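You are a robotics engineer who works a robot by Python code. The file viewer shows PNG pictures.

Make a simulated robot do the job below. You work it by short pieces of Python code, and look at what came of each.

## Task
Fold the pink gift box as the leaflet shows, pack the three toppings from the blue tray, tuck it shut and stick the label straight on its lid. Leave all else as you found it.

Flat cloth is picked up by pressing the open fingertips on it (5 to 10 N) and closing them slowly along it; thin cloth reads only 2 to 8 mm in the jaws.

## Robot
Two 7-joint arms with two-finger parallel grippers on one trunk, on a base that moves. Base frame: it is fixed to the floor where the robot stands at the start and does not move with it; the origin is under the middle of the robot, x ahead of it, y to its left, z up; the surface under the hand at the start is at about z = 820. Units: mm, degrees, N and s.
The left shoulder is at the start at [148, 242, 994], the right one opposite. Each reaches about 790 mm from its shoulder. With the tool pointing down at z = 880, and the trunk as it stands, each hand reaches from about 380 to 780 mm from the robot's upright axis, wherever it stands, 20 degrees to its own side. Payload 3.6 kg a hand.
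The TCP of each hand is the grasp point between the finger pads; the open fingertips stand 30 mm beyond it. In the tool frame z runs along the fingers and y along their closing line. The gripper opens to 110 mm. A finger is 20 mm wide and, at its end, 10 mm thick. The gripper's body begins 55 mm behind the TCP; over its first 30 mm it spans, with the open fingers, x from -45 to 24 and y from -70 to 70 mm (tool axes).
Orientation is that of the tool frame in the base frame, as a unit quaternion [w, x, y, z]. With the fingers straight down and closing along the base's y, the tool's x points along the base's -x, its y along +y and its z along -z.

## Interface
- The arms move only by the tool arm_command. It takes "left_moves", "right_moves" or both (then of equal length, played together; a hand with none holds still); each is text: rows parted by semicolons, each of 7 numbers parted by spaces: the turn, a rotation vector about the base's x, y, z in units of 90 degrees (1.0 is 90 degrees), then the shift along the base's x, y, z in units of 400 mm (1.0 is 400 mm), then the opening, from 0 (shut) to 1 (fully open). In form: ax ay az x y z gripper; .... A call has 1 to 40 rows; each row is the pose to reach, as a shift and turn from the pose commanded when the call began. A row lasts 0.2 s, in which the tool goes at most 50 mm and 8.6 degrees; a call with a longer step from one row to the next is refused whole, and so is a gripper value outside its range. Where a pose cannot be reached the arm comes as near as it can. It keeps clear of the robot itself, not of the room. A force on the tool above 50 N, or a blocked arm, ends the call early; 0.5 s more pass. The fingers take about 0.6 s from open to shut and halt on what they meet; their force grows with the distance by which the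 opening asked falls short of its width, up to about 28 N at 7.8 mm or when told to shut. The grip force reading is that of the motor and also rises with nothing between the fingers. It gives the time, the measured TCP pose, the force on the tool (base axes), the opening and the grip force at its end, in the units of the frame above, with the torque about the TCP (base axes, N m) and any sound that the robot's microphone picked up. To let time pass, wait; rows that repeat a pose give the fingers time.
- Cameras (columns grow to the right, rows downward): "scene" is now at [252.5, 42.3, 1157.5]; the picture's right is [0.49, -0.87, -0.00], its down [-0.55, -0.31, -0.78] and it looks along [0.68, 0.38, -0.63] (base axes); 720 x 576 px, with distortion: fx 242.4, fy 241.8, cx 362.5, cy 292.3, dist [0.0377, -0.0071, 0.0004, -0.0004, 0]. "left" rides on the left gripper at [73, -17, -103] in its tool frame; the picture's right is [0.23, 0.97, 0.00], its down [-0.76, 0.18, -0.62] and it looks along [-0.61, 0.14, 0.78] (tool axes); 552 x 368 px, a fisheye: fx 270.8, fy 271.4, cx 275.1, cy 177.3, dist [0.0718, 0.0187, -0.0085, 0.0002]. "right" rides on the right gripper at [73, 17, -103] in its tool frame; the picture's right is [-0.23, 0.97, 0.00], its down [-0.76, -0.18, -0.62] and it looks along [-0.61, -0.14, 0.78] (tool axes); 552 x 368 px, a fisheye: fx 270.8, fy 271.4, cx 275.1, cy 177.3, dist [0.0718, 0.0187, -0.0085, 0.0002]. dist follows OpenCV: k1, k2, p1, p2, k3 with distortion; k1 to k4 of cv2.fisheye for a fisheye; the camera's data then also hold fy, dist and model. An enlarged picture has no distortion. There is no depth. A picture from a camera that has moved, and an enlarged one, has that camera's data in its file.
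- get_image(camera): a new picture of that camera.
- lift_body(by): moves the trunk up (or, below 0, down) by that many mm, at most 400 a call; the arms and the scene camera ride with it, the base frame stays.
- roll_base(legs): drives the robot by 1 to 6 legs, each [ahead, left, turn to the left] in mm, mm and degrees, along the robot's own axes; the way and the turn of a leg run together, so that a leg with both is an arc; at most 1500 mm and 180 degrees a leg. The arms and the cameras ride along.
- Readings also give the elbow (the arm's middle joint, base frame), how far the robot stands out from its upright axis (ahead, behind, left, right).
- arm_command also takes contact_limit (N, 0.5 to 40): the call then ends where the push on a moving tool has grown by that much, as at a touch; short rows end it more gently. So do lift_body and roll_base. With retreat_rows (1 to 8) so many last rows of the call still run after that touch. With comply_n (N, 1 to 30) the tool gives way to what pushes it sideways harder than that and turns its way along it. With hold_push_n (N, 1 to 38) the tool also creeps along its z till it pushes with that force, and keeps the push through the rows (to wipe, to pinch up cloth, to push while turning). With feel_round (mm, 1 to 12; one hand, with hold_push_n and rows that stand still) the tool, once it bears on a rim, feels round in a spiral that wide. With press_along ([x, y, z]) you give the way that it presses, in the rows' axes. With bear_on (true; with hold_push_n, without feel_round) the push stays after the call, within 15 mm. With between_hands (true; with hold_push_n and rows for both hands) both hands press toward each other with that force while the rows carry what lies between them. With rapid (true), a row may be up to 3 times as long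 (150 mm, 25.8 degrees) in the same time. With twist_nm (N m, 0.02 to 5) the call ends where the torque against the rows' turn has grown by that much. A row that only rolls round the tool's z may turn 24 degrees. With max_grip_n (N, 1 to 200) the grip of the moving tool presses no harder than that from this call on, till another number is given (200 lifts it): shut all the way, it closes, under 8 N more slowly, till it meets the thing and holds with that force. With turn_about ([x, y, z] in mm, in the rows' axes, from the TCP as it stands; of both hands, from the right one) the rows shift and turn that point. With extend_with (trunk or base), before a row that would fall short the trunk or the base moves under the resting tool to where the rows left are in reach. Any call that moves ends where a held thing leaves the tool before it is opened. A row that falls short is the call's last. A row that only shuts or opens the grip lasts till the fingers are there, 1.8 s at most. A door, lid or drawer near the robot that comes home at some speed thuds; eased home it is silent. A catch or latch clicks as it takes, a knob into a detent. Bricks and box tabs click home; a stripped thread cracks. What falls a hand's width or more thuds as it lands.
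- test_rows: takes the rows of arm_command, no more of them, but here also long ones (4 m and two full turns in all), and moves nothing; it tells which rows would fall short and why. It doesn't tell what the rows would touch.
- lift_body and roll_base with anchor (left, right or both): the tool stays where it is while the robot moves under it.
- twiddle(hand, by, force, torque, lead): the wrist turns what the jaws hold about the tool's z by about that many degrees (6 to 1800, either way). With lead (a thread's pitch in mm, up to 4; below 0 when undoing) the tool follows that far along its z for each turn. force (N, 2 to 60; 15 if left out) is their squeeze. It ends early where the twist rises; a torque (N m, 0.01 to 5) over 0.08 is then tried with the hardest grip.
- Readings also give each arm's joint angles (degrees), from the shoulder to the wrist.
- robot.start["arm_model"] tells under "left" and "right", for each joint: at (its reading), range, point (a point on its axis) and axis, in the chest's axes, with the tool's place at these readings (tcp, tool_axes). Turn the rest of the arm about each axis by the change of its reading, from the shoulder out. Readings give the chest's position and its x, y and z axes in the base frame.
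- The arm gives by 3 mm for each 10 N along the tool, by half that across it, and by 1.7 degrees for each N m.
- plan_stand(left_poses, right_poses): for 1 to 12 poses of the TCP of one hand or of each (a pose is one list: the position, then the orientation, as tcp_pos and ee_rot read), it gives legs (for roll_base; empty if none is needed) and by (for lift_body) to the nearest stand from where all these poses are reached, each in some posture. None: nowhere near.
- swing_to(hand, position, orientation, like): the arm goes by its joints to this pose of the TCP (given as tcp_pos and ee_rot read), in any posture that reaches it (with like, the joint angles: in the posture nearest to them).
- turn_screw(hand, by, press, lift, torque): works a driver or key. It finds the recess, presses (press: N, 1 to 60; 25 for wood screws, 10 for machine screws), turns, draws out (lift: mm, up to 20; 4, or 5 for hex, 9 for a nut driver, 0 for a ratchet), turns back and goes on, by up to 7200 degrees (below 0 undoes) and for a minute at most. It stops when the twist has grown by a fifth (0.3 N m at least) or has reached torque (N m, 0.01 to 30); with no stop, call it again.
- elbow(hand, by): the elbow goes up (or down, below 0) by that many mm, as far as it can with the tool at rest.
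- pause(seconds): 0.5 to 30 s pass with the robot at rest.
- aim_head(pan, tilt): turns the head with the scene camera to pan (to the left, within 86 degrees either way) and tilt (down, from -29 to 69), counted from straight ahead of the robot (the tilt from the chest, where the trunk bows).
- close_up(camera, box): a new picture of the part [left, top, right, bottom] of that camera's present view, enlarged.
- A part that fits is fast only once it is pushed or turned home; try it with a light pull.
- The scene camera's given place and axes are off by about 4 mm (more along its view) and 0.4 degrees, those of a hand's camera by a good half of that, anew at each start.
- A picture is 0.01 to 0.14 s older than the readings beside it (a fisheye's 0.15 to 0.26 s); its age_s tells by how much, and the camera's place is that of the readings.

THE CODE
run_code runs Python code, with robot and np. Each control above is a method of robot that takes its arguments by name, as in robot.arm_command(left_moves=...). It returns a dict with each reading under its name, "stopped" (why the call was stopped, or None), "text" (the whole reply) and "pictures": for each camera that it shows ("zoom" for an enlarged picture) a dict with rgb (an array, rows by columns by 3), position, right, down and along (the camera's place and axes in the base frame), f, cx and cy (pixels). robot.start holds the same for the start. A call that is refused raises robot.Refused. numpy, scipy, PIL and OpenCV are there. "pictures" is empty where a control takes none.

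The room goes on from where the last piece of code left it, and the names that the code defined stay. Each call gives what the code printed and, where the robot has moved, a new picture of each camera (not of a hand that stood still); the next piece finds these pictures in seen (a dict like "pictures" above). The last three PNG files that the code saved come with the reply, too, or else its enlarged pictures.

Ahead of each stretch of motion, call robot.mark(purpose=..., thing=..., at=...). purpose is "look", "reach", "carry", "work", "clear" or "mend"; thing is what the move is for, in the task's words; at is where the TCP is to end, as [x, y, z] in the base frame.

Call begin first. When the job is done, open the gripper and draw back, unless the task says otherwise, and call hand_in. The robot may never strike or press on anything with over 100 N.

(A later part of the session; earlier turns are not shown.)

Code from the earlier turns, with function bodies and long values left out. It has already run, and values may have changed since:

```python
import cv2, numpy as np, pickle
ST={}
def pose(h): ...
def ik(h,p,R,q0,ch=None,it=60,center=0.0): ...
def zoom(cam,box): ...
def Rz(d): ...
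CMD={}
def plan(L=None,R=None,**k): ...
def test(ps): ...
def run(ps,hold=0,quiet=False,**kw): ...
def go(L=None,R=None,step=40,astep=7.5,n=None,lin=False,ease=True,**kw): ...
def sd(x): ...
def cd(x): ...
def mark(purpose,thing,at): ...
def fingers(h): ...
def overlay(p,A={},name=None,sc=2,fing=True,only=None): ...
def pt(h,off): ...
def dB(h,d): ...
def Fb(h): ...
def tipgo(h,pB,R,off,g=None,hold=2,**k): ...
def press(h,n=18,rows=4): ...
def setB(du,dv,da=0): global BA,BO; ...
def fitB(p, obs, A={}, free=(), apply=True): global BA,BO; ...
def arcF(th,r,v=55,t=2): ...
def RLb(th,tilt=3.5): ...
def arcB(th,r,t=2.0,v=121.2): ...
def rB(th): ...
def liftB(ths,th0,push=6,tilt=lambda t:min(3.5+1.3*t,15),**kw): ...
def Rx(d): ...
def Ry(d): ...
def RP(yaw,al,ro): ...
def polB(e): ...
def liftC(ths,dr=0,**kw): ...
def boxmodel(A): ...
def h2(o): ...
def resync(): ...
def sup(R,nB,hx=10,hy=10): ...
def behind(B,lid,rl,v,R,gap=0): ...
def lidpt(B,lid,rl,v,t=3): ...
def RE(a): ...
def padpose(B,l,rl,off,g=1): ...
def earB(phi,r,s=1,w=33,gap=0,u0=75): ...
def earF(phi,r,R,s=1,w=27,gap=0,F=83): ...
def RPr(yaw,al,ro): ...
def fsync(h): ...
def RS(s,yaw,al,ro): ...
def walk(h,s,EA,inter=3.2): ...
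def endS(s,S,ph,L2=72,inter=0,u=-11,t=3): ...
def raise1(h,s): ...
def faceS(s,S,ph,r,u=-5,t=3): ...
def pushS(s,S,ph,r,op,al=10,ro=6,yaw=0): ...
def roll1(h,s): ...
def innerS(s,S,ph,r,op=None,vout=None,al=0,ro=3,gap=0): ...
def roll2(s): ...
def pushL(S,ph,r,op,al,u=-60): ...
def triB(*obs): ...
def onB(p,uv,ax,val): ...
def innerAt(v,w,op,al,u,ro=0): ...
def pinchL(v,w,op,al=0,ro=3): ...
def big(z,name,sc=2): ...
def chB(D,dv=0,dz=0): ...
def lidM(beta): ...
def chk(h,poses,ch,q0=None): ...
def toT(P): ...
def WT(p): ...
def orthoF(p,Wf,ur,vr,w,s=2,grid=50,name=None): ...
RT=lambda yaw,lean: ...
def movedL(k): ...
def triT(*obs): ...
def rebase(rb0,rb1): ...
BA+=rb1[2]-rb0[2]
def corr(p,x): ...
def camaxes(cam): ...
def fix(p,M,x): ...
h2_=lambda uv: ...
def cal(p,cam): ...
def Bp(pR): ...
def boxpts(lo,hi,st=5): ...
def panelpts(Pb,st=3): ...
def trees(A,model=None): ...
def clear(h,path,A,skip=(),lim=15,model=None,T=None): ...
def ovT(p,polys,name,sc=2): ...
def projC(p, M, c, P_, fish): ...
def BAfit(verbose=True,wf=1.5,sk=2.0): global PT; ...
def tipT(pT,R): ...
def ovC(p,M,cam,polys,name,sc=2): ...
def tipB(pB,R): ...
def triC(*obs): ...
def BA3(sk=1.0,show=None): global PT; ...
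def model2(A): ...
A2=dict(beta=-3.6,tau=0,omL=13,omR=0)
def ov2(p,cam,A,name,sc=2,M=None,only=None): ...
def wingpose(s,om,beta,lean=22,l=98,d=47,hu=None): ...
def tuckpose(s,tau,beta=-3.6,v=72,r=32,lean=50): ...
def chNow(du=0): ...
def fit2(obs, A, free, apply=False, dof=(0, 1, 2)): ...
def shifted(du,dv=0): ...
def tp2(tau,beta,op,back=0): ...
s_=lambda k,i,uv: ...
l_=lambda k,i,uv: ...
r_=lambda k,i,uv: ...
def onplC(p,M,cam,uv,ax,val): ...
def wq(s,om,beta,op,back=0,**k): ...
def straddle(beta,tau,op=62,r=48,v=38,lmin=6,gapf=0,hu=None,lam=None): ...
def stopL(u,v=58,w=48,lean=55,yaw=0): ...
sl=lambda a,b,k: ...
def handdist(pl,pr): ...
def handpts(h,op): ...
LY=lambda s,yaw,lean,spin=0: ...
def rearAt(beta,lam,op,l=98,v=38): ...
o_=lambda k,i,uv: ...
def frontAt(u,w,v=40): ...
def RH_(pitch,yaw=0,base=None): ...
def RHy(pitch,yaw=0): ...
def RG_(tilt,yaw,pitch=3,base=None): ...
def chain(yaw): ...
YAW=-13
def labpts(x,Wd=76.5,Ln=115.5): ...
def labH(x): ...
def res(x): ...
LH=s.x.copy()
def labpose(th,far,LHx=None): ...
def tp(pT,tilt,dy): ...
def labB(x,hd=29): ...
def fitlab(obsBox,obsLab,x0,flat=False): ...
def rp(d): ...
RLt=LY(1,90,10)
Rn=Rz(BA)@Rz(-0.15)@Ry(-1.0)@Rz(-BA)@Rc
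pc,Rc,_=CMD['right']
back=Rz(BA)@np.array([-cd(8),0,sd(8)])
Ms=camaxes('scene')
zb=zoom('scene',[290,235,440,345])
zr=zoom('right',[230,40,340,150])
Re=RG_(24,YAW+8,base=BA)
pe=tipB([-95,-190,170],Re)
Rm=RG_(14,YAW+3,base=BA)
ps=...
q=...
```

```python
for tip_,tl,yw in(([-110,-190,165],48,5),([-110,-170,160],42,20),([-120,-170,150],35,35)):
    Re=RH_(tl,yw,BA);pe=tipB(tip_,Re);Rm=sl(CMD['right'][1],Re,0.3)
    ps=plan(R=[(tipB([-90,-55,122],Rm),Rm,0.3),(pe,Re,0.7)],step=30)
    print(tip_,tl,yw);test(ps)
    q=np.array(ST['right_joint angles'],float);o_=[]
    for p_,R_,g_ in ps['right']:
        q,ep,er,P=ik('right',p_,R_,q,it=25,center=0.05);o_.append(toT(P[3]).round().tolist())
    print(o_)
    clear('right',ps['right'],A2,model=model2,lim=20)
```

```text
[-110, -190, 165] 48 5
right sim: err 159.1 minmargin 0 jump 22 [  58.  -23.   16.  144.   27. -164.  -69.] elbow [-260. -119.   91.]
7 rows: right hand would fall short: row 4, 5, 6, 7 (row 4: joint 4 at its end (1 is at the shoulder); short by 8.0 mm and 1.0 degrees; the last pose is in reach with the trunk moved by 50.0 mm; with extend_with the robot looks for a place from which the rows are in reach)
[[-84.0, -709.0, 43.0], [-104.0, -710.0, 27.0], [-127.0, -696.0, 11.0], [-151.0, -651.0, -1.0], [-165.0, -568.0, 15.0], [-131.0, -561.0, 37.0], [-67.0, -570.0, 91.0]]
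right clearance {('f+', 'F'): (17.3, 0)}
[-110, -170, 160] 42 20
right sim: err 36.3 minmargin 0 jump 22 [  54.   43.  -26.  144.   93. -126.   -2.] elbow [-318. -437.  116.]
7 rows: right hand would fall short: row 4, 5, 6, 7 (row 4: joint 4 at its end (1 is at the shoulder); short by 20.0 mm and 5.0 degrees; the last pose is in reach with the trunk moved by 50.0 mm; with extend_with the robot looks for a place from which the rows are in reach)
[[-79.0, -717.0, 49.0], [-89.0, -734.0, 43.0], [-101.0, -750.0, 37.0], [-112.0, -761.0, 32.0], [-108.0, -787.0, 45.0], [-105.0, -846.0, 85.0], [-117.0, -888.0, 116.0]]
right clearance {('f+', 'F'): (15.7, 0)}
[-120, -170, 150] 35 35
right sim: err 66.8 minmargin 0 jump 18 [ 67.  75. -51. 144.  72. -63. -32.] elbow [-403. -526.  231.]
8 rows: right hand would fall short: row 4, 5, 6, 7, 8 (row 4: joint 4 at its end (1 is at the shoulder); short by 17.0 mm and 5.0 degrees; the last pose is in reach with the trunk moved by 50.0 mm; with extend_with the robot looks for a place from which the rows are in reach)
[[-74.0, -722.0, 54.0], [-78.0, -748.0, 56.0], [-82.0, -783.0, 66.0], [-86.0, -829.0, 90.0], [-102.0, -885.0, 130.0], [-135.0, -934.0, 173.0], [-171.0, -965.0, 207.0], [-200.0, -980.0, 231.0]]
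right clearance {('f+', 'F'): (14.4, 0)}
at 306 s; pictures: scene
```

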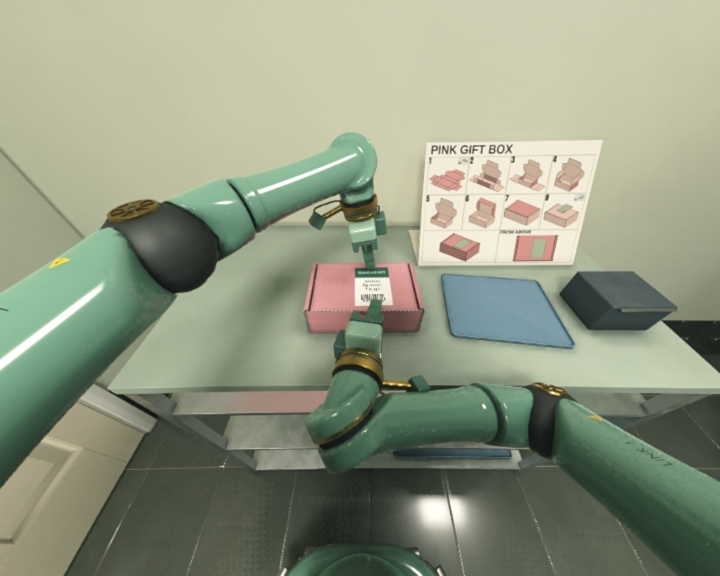

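```python
def rw(tip_,tl,dy,g):
    Rr=RG_(tl,YAW+dy,base=BA);return (tipB(tip_,Rr),Rr,g)
wpR=[rw([-74,-70,118],14,1,0.2),rw([-48,-150,140],22,4,0.5),rw([-25,-255,150],30,8,0.7)]
wpL=[(tipB([48,-19,86],RLt),RLt,0),(tipB([12,-22,86],RLt),RLt,0),(tipB([-2,-26,80],RLt),RLt,0)]
ps=plan(R=wpR,L=wpL,step=32);test(ps)
q=np.array(ST['right_joint angles'],float)
for (p_,R_,g_),l_ in zip(ps['right'],ps['left']):
    q,ep,er,P=ik('right',p_,R_,q,it=25,center=0.05);print(q.round(),round(ep,1),'elbow T',toT(P[3]).round(),'hands',handdist(l_,(p_,R_,g_)))
clear('right',ps['right'],A2,model=model2,lim=25)
```

```text
left sim: err 0.0 minmargin 22 jump 4 [  98.    6.  -77.   67.  121. -110.    8.] elbow [-162.  250.  255.]
right sim: err 0.0 minmargin 5 jump 10 [  45.   36.  -21.  136.   60. -123.   -9.] elbow [-333. -408.   73.]
9 rows: every row is in reach
[  54.   10.  -78.  123.   18. -146.   34.] 0.0 elbow T [ -82. -712.   45.] hands 74.0
[  51.   12.  -69.  129.   19. -143.   24.] 0.0 elbow T [ -96. -721.   35.] hands 65.0
[  48.   14.  -61.  133.   22. -140.   15.] 0.0 elbow T [-106. -732.   29.] hands 64.0
[  46.   16.  -52.  136.   26. -137.    8.] 0.0 elbow T [-112. -747.   28.] hands 79.0
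[  45.   18.  -43.  138.   33. -135.    1.] 0.0 elbow T [-115. -762.   30.] hands 84.0
[  44.   21.  -35.  139.   41. -133.   -3.] 0.0 elbow T [-119. -782.   35.] hands 100.0
[  44.   26.  -28.  139.   49. -131.   -6.] 0.0 elbow T [-122. -807.   44.] hands 124.0
[  45.   31.  -24.  138.   55. -127.   -8.] 0.0 elbow T [-126. -834.   58.] hands 143.0
[  45.   36.  -21.  136.   60. -123.   -9.] 0.0 elbow T [-132. -860.   73.] hands 159.0
right clearance {('f+', 'F'): (14.6, 0), ('f+', 'lid'): (19.2, 0), ('f+', 'tuck'): (19.2, 0)}
at 306 s; pictures: scene
```

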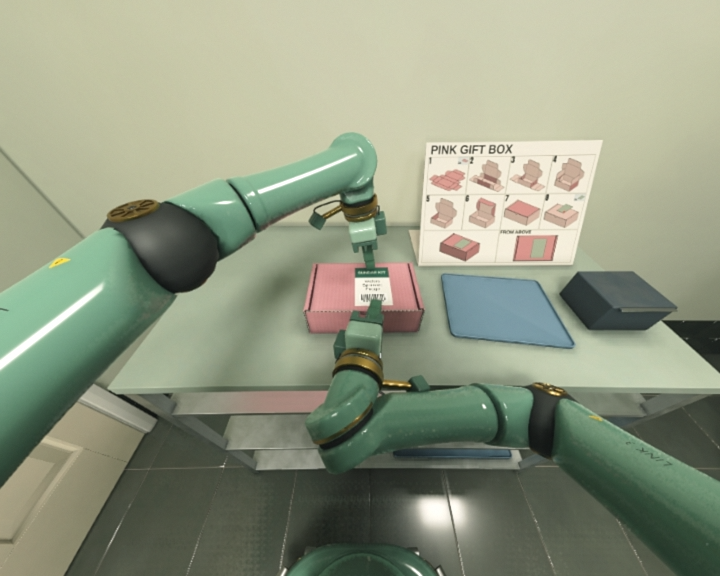

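```python
wpL[0]=(tipB([51,-19,85],RLt),RLt,0);wpL[2]=(tipB([-2,-26,78.5],RLt),RLt,0)
ps=plan(R=wpR,L=wpL,step=32)
mark('clear','label',wpR[-1][0])
r=run(ps)
mark('work','label',tipB([-2,-26,74],RLt))
r=go(L=[(None,None,None)],n=6,hold_push_n=9,press_along=[0,0,-1])
print('left tip',pt('left',[0,0,30]).round(1),Fb('left'));print(r['text'][-400:])
Ms=camaxes('scene')
zb=zoom('scene',[290,235,440,345]);big(zb,'a.png',2)
```

```text
t 309.1 stopped: None
  left B [ -1.5 -20.9 105. ] cmdB [ -2.  -20.8 108. ] rotErr 0.3 F [0.3 0.  0.6] T [-13.  29.  20.] op 0.1 gf 22.5 q [104, 7, -88, 68, 125, -101, 4]
  right B [ -50.1 -253.2  164. ] cmdB [ -50.1 -252.4  166.3] rotErr 0.4 F [ 0.7 -0.5  0.6] T [-33.  26. -10.] op 77.5 gf 0.0 q [55, 50, -35, 136, 62, -114, 1]
  >> left joints allow a turn about the tool's z of: [190.0, -190.0]
  >> right joints allow a turn about the tool's z of: [220.0, -190.0]
t 310.6 stopped: None
  left B [ -1.3 -18.5 102.6] cmdB [ -1.3 -18.5 102.6] rotErr 0.0 F [0.2 0.8 8. ] T [ 58. -64. -10.] op 0.1 gf 22.0 q [104, 6, -88, 68, 125, -100, 4]
  right B [ -50.9 -254.1  165. ] cmdB [ -50.1 -252.4  166.3] rotErr 0.4 F [-0.2 -0.4  0.3] T [ -8. -21.   0.] op 77.5 gf 0.0 q [55, 50, -35, 136, 62, -114, 1]
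  >> left joints allow a turn about the tool's z of: [190.0, -190.0]
left tip [ -1.2 -23.7  73.1] [0.2 0.8 8. ]
114.1, 1.2]
right_elbow: [271.6, -238.4, 953.6]
left joints allow a turn about the tool's z of: [190.0, -190.0]
trunk travel left (down, up): [-214.0, 549.0]
robot x, y, heading: [76.7, 262.0, -8.2]
stands out: [640.0, 315.0, 313.0, 544.0]
chest position: [163.0, 253.7, 1100.8]
chest axes: [[0.9619, -0.1394, -0.2351], [0.1434, 0.9897, 0.0001], [0.2327, -0.0338, 0.972]]
head pan, tilt: [-0.1, 45.0]
at 311 s; pictures: scene, right, left, a.png
```

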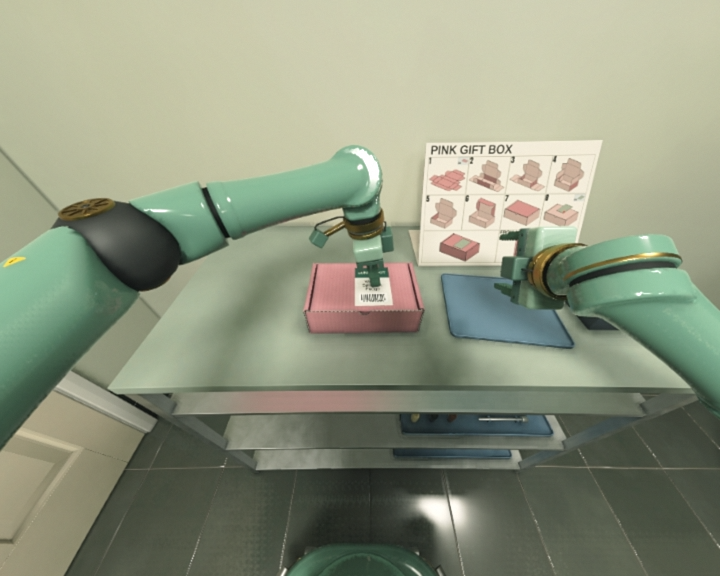

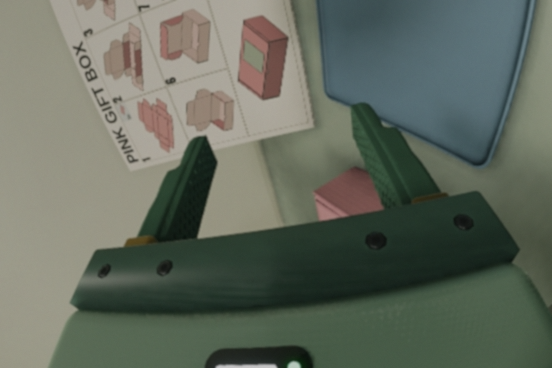

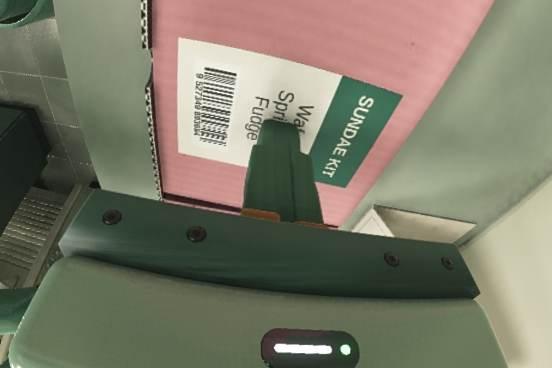

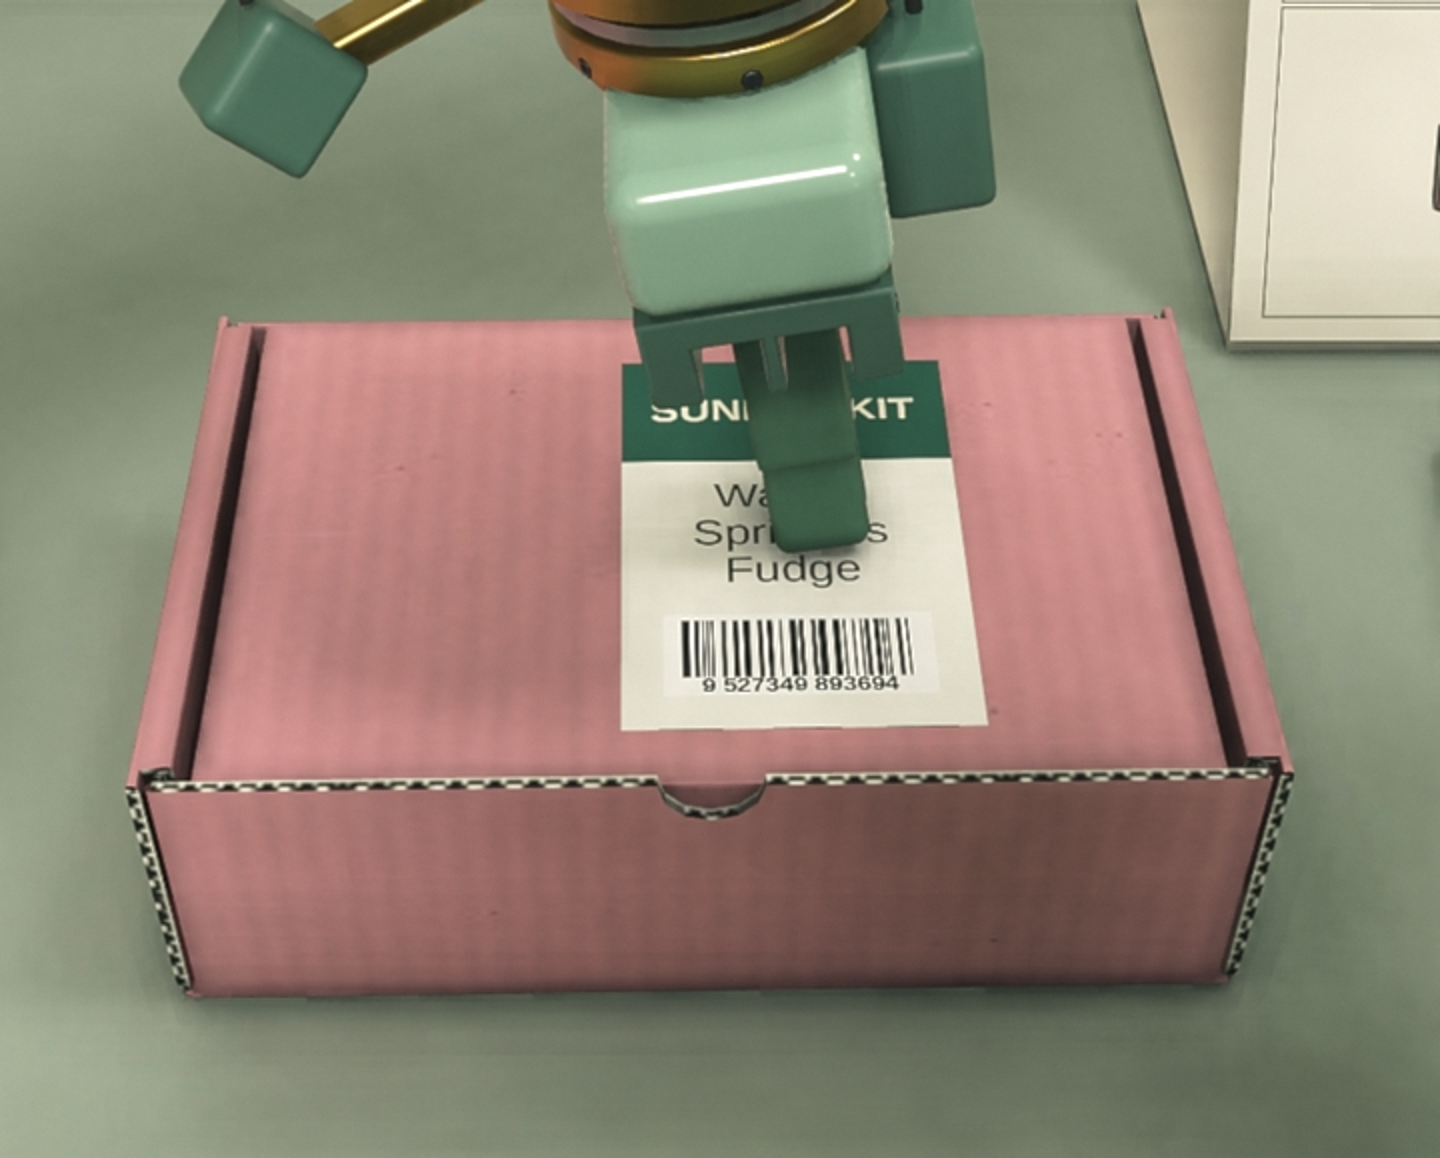

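```python
RLc=Rz(BA)@Ry(-1.6)@Rz(-BA)@RLt;gO=0.70
p0=pt('left',[0,0,30])
mark('work','label',tipB([-3,-5,74],RLc))
ps=plan(L=[(tipB([p0[0],p0[1],86],RLt),RLt,0.0),(tipB([-3,-10,87],RLc),RLc,gO),(tipB([-3,-5,80],RLc),RLc,gO)],step=16)
r=run(ps,quiet=True)
r=go(L=[(None,None,None)],n=5,hold_push_n=10,press_along=[0,0,-1])
p0=pt('left',[0,0,30]);print('left tip',p0.round(1),Fb('left'))
zb=zoom('scene',[290,235,440,345]);big(zb,'a.png',1)
mark('work','label',tipB([-3,-52,74],RLc))
ps=plan(L=[(tipB([p0[0],p0[1]-2,85],RLc),RLc,gO),(tipB([-3,-46,86],RLc),RLc,gO),(tipB([-3,-53,80],RLc),RLc,gO)],step=16)
r=run(ps,quiet=True)
r=go(L=[(None,None,None)],n=5,hold_push_n=10,press_along=[0,0,-1])
print('left tip',pt('left',[0,0,30]).round(1),Fb('left'))
zb=zoom('scene',[290,235,440,345]);big(zb,'b.png',1)
```

```text
t 313.0 stopped: None
  left B [ -3.9  -0.9 103.4] cmdB [ -3.9  -0.9 103.4] rotErr 0.0 F [-1.7  1.2 10. ] T [  37. -227.  -10.] op 77.2 gf 0.8 q [104, 11, -88, 74, 122, -100, 4]
  right B [ -51.2 -254.   165.1] cmdB [ -50.1 -252.4  166.3] rotErr 0.4 F [-0.1 -0.1 -0.2] T [-19. -12.  30.] op 77.5 gf 0.1 q [55, 50, -35, 136, 62, -114, 1]
  >> left joints allow a turn about the tool's z of: [190.0, -200.0]
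left tip [-2.8 -6.1 73.9] [-1.7  1.2 10. ]
t 315.4 stopped: None
  left B [ -5.2 -49.3 102.1] cmdB [ -5.2 -49.3 102.1] rotErr 0.0 F [-0.2  0.7 11.2] T [  50. -336.   20.] op 77.1 gf 0.1 q [104, 2, -87, 65, 122, -100, 4]
  right B [ -51.3 -254.1  165.3] cmdB [ -50.1 -252.4  166.3] rotErr 0.3 F [0.8 0.1 0.8] T [ 21.  -8. -20.] op 77.5 gf 0.0 q [55, 50, -35, 136, 62, -114, 1]
  >> left joints allow a turn about the tool's z of: [190.0, -190.0]
left tip [ -4.3 -54.4  72.6] [-0.2  0.7 11.2]
at 315 s; pictures: scene, left, a.png, b.png
```

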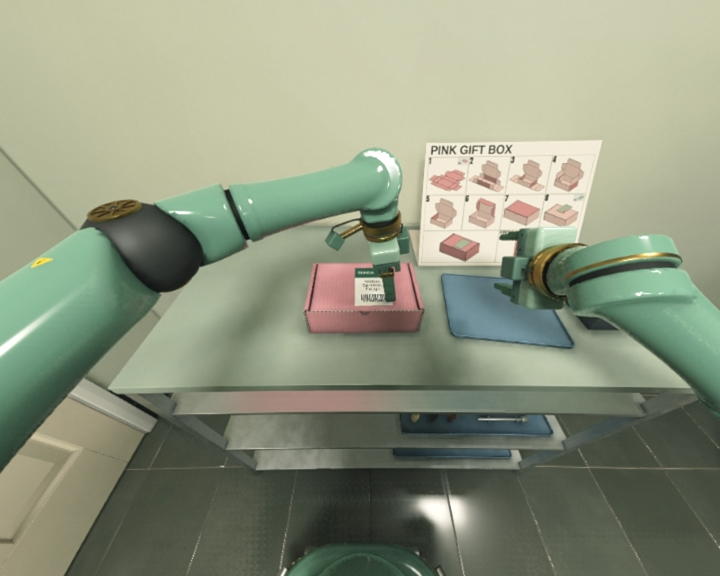

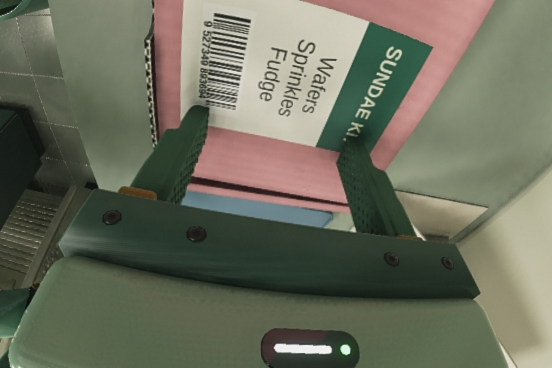

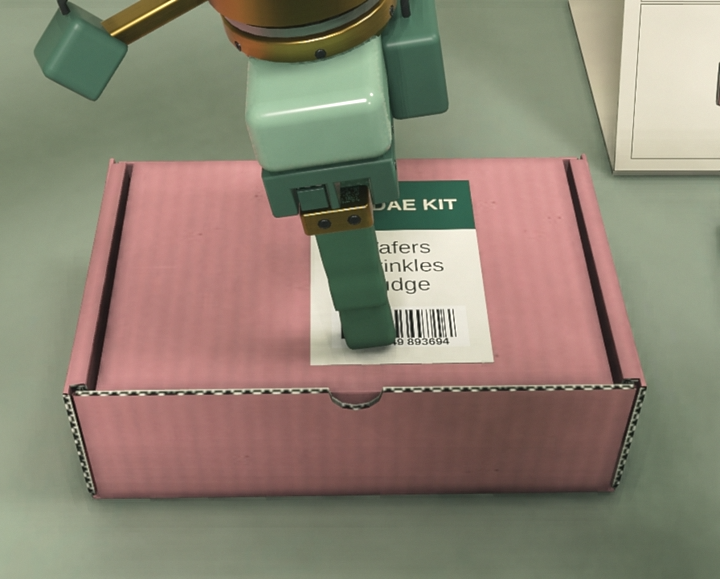

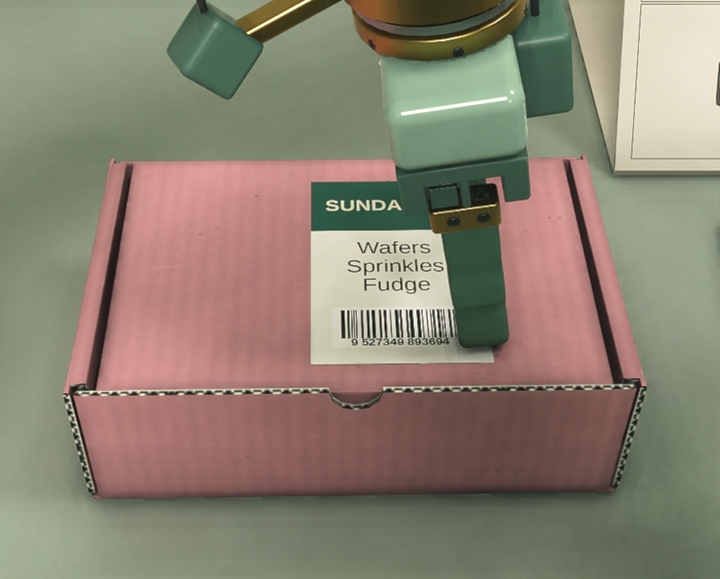

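```python
RLf=Rz(BA)@Ry(-5)@Rz(-BA)@RLt
p0=pt('left',[0,0,30])
mark('work','label',tipB([-6,-27,76],RLf))
ps=plan(L=[(tipB([p0[0],p0[1]+2,85],RLc),RLc,gO),(tipB([-6,-27,85],RLf),RLf,gO),(tipB([-6,-27,81],RLf),RLf,gO)],step=14)
r=run(ps,quiet=True)
r=go(L=[(None,None,None)],n=5,hold_push_n=9,press_along=[0,0,-1])
p0=pt('left',[0,0,30]);print('left tip',p0.round(1),Fb('left'))
RLe=LY(1,90,20)
ps=plan(L=[(tipB([p0[0],p0[1]+3,110],RLf),RLf,gO),(tipB([-10,60,175],RLe),RLe,0.9),(tipB([-20,175,200],RLe),RLe,1.0)],step=35)
test(ps)
mark('clear','gift box',ps['left'][-1][0])
r=run(ps)
Ms=camaxes('scene');Ml=camaxes('left')
zb=zoom('scene',[290,235,440,345]);big(zb,'a.png',2)
zl=zoom('left',[130,40,400,260]);big(zl,'b.png',2)
```

```text
t 317.8 stopped: None
  left B [ -7.4 -20.3 104.1] cmdB [ -7.4 -20.3 104.1] rotErr 0.0 F [ 2.6 -0.1  8.2] T [ 31. 245. -20.] op 76.5 gf 0.0 q [104, 9, -87, 74, 120, -98, 6]
  right B [ -50.6 -254.1  164.9] cmdB [ -50.1 -252.4  166.3] rotErr 0.3 F [ 0.6  0.2 -0.1] T [-16. -32. -20.] op 77.5 gf 0.0 q [55, 50, -35, 136, 62, -114, 1]
  >> left joints allow a turn about the tool's z of: [190.0, -200.0]
left tip [ -5.5 -25.7  74.7] [ 2.6 -0.1  8.2]
left sim: err 0.0 minmargin 19 jump 7 [ 109.   42.  -74.   88.  145. -115.    0.] elbow [-220.  435.  309.]
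8 rows: every row is in reach
t 319.9 stopped: None
  left B [-21.1 186.3 224.9] cmdB [-20.  185.3 228.2] rotErr 0.6 F [-0.1  0.5 -0.2] T [-22.  18. -20.] op 109.9 gf 0.0 q [111, 43, -77, 89, 144, -112, -2]
  right B [ -50.5 -254.3  164.9] cmdB [ -50.1 -252.4  166.3] rotErr 0.3 F [ 1.1 -0.5 -0.9] T [36. 35. 30.] op 77.5 gf 0.0 q [55, 50, -35, 136, 62, -114, 1]
  >> left joints allow a turn about the tool's z of: [210.0, -200.0]
at 320 s; pictures: scene, left, a.png, b.png
```

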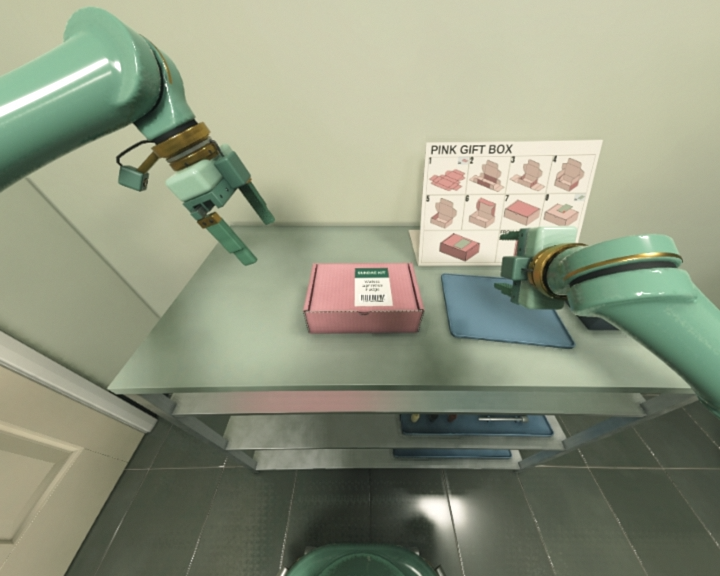

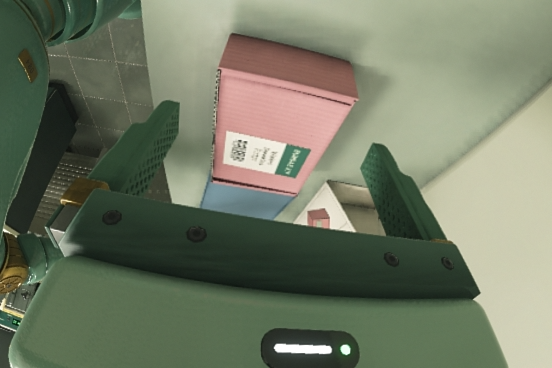

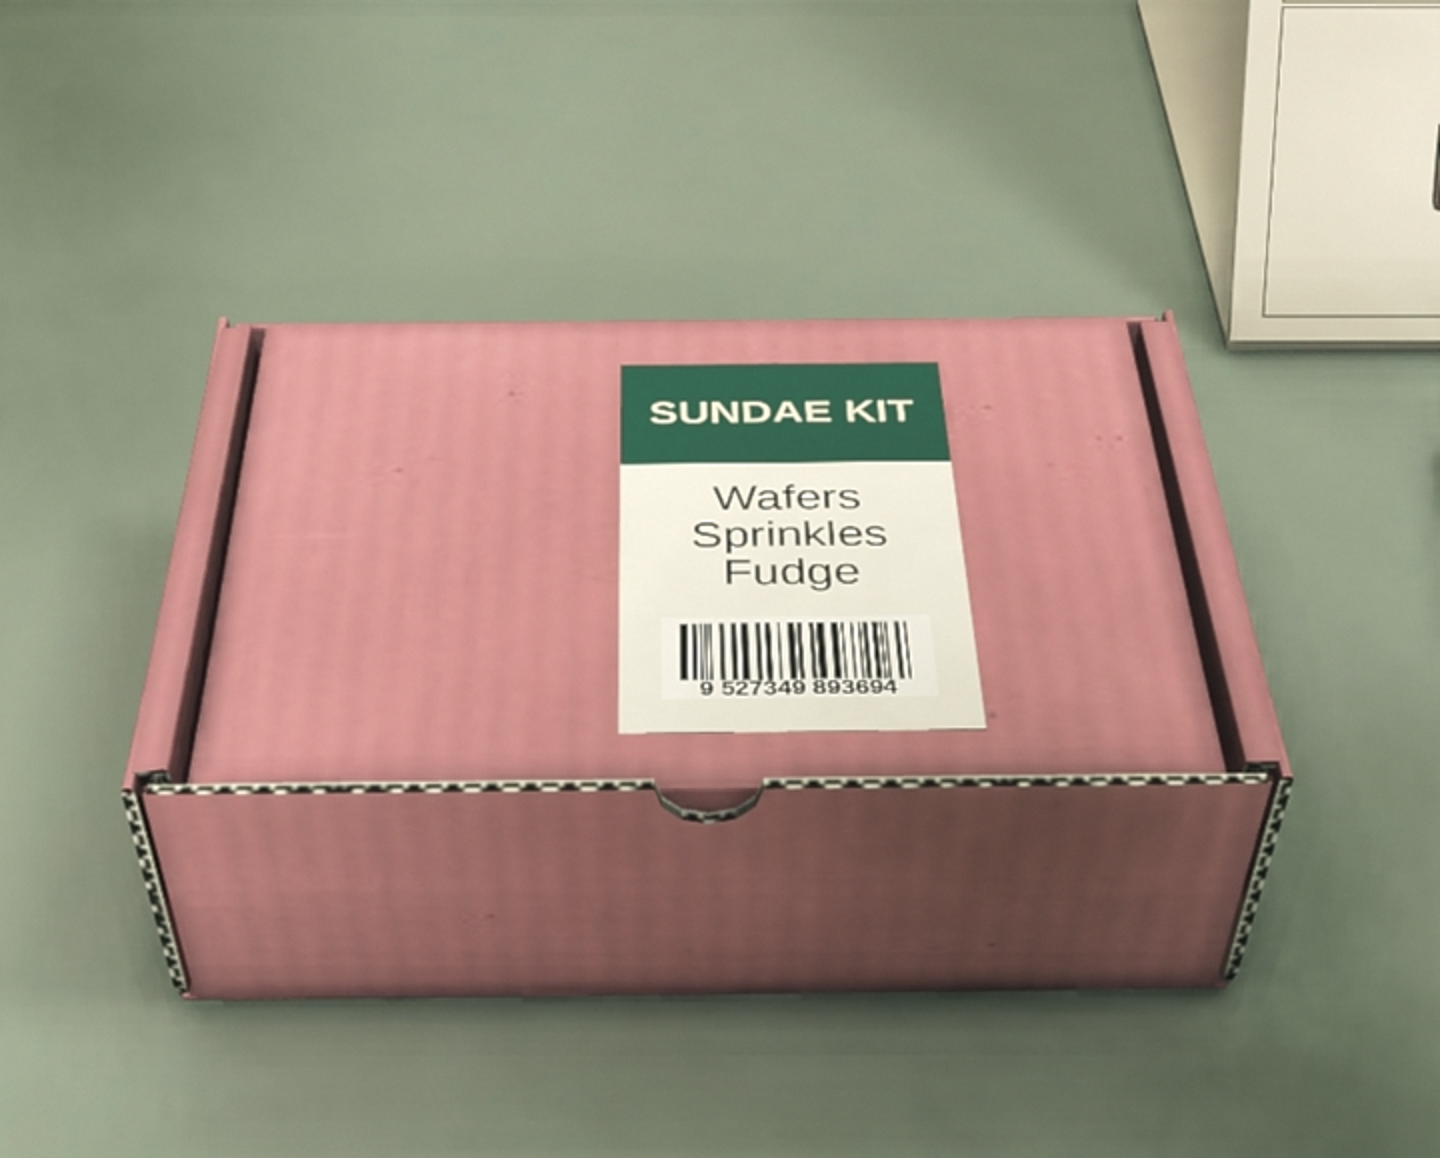

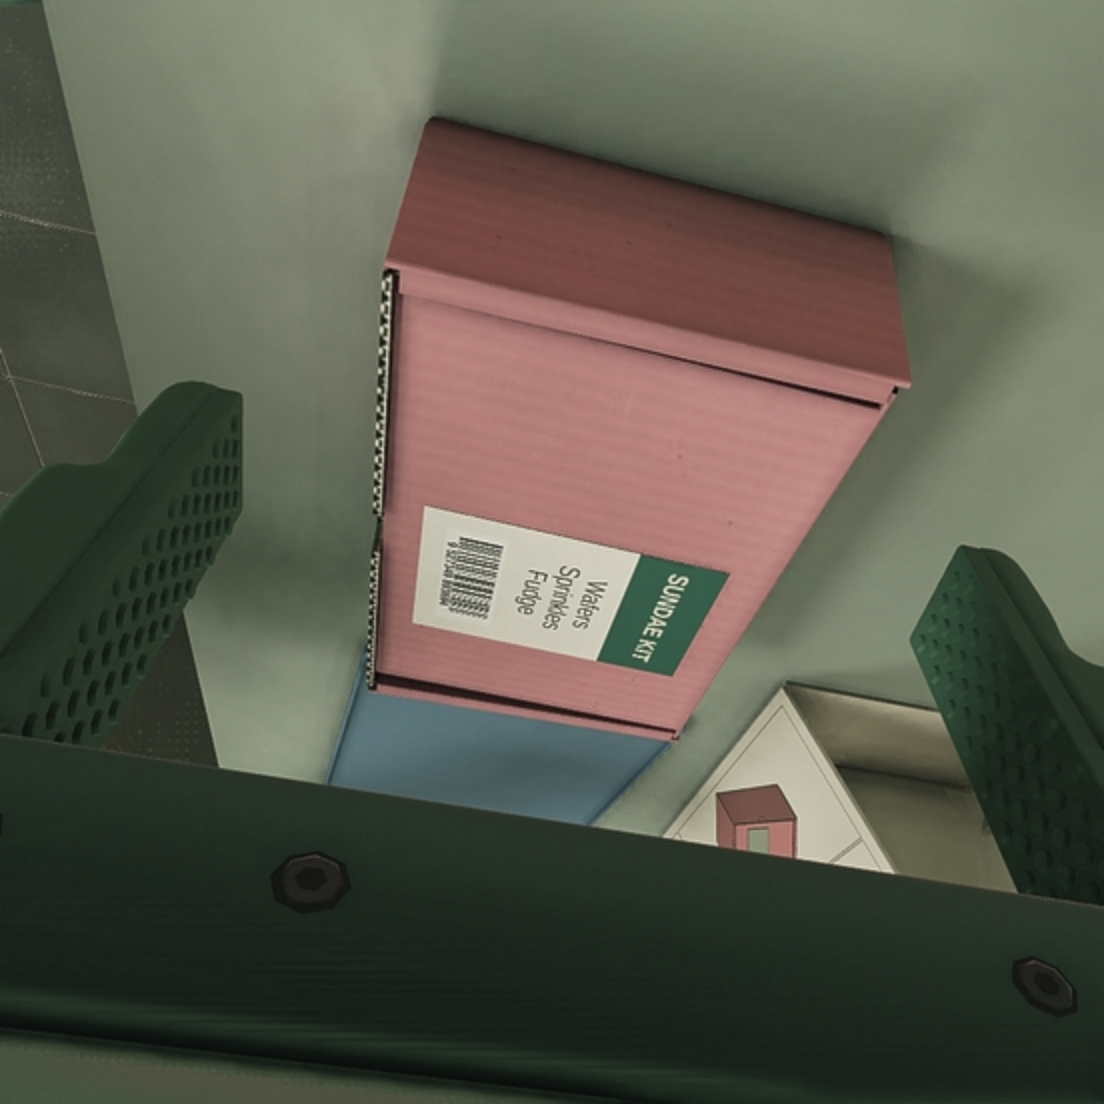

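```python
bx=np.array([onplC(zb,Ms,'scene',uv,2,73.5) for uv in((122,792),(1294,779),(1174,310),(220,317))])
lb=np.array([onplC(zb,Ms,'scene',uv,2,w_) for uv,w_ in(((618,733),71.3),((987,728),71.3),((938,362),73.3),((621,366),73.3))])
def yaw4(c):
    d=(c[3]+c[2]-c[0]-c[1])[:2];e=(c[0]+c[3]-c[1]-c[2])[:2];return np.degrees(np.arctan2(d[1],d[0])),np.degrees(np.arctan2(-e[0],e[1]))
print('label centre - box centre',(lb.mean(0)-bx.mean(0))[:2].round(1),'turn',(np.array(yaw4(lb))-yaw4(bx)).round(2))
r=robot.pause(seconds=2)
z_=zoom('scene',[290,235,440,345])
print('picture change',np.abs(cv2.GaussianBlur(z_['rgb'].astype(float),(0,0),2)-cv2.GaussianBlur(zb['rgb'].astype(float),(0,0),2)).max().round(1))
big(robot.get_image(camera='scene')['pictures']['scene'],'a.png',2)
```

```text
label centre - box centre [ -1.6 -19.4] turn [0.1 0.3]
picture change 29.1
at 322 s; pictures: scene, a.png
```

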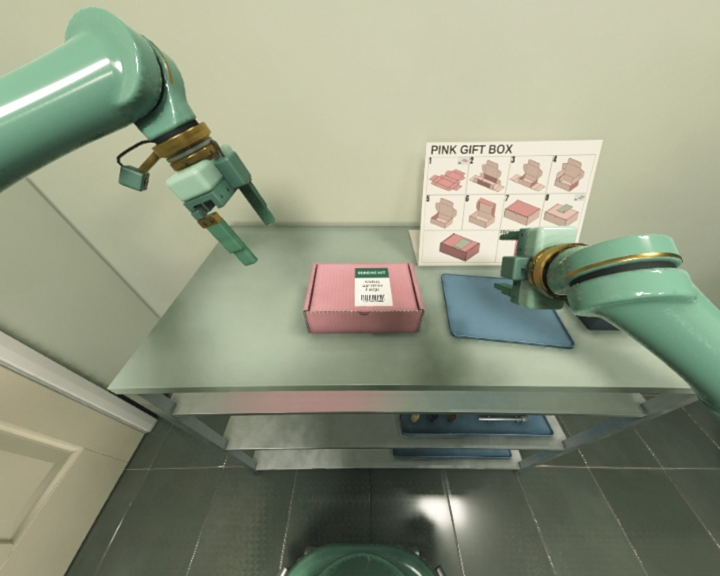

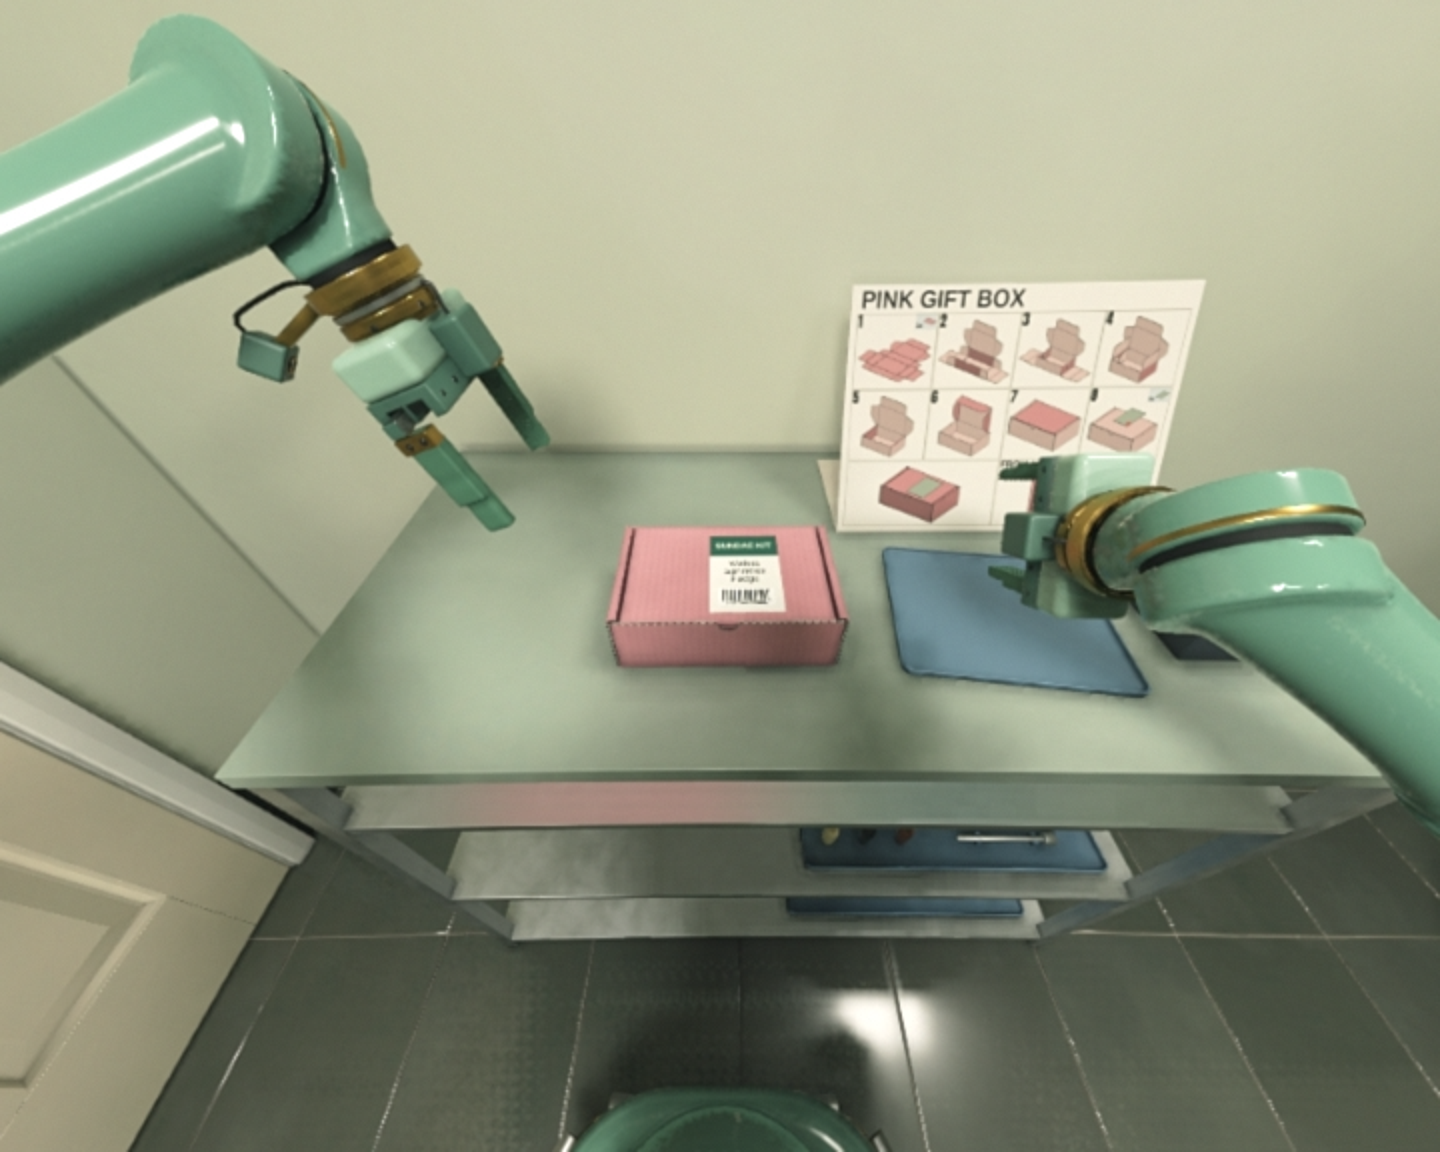

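```python
g1=cv2.cvtColor(zb['rgb'],cv2.COLOR_RGB2GRAY).astype(np.float32);g2=cv2.cvtColor(z_['rgb'],cv2.COLOR_RGB2GRAY).astype(np.float32)
for nm,(x0,y0,x1,y1) in {'label':(295,170,505,380),'front wall':(60,380,650,500),'leaflet':(590,0,720,190),'left rim':(55,150,150,400)}.items():
    print(nm,np.round(cv2.phaseCorrelate(g1[y0:y1,x0:x1].copy(),g2[y0:y1,x0:x1].copy(),cv2.createHanningWindow((x1-x0,y1-y0),cv2.CV_32F))[0],2))
big(z_,'a.png',2)
```

```text
label [ 0.2 -0.1]
front wall [0.3 0. ]
leaflet [0.8 0.1]
left rim [0.2 0.2]
at 322 s; pictures: a.png
```

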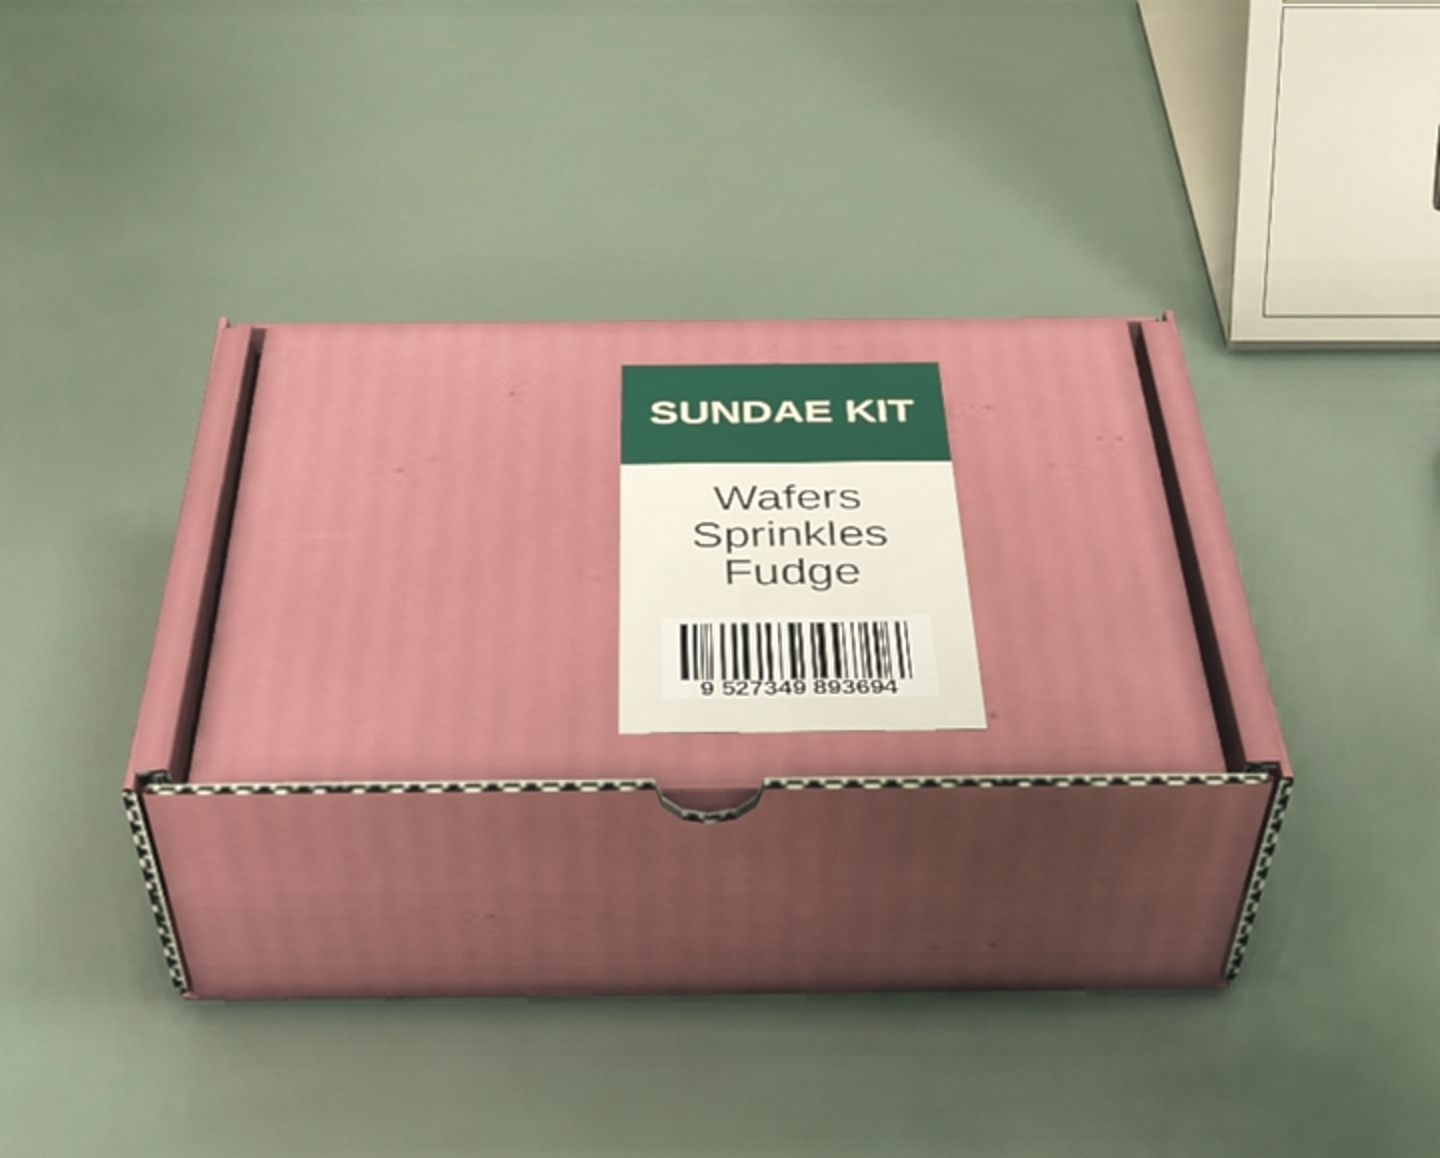

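Request:
hand_in()

```text
Handed in.
```

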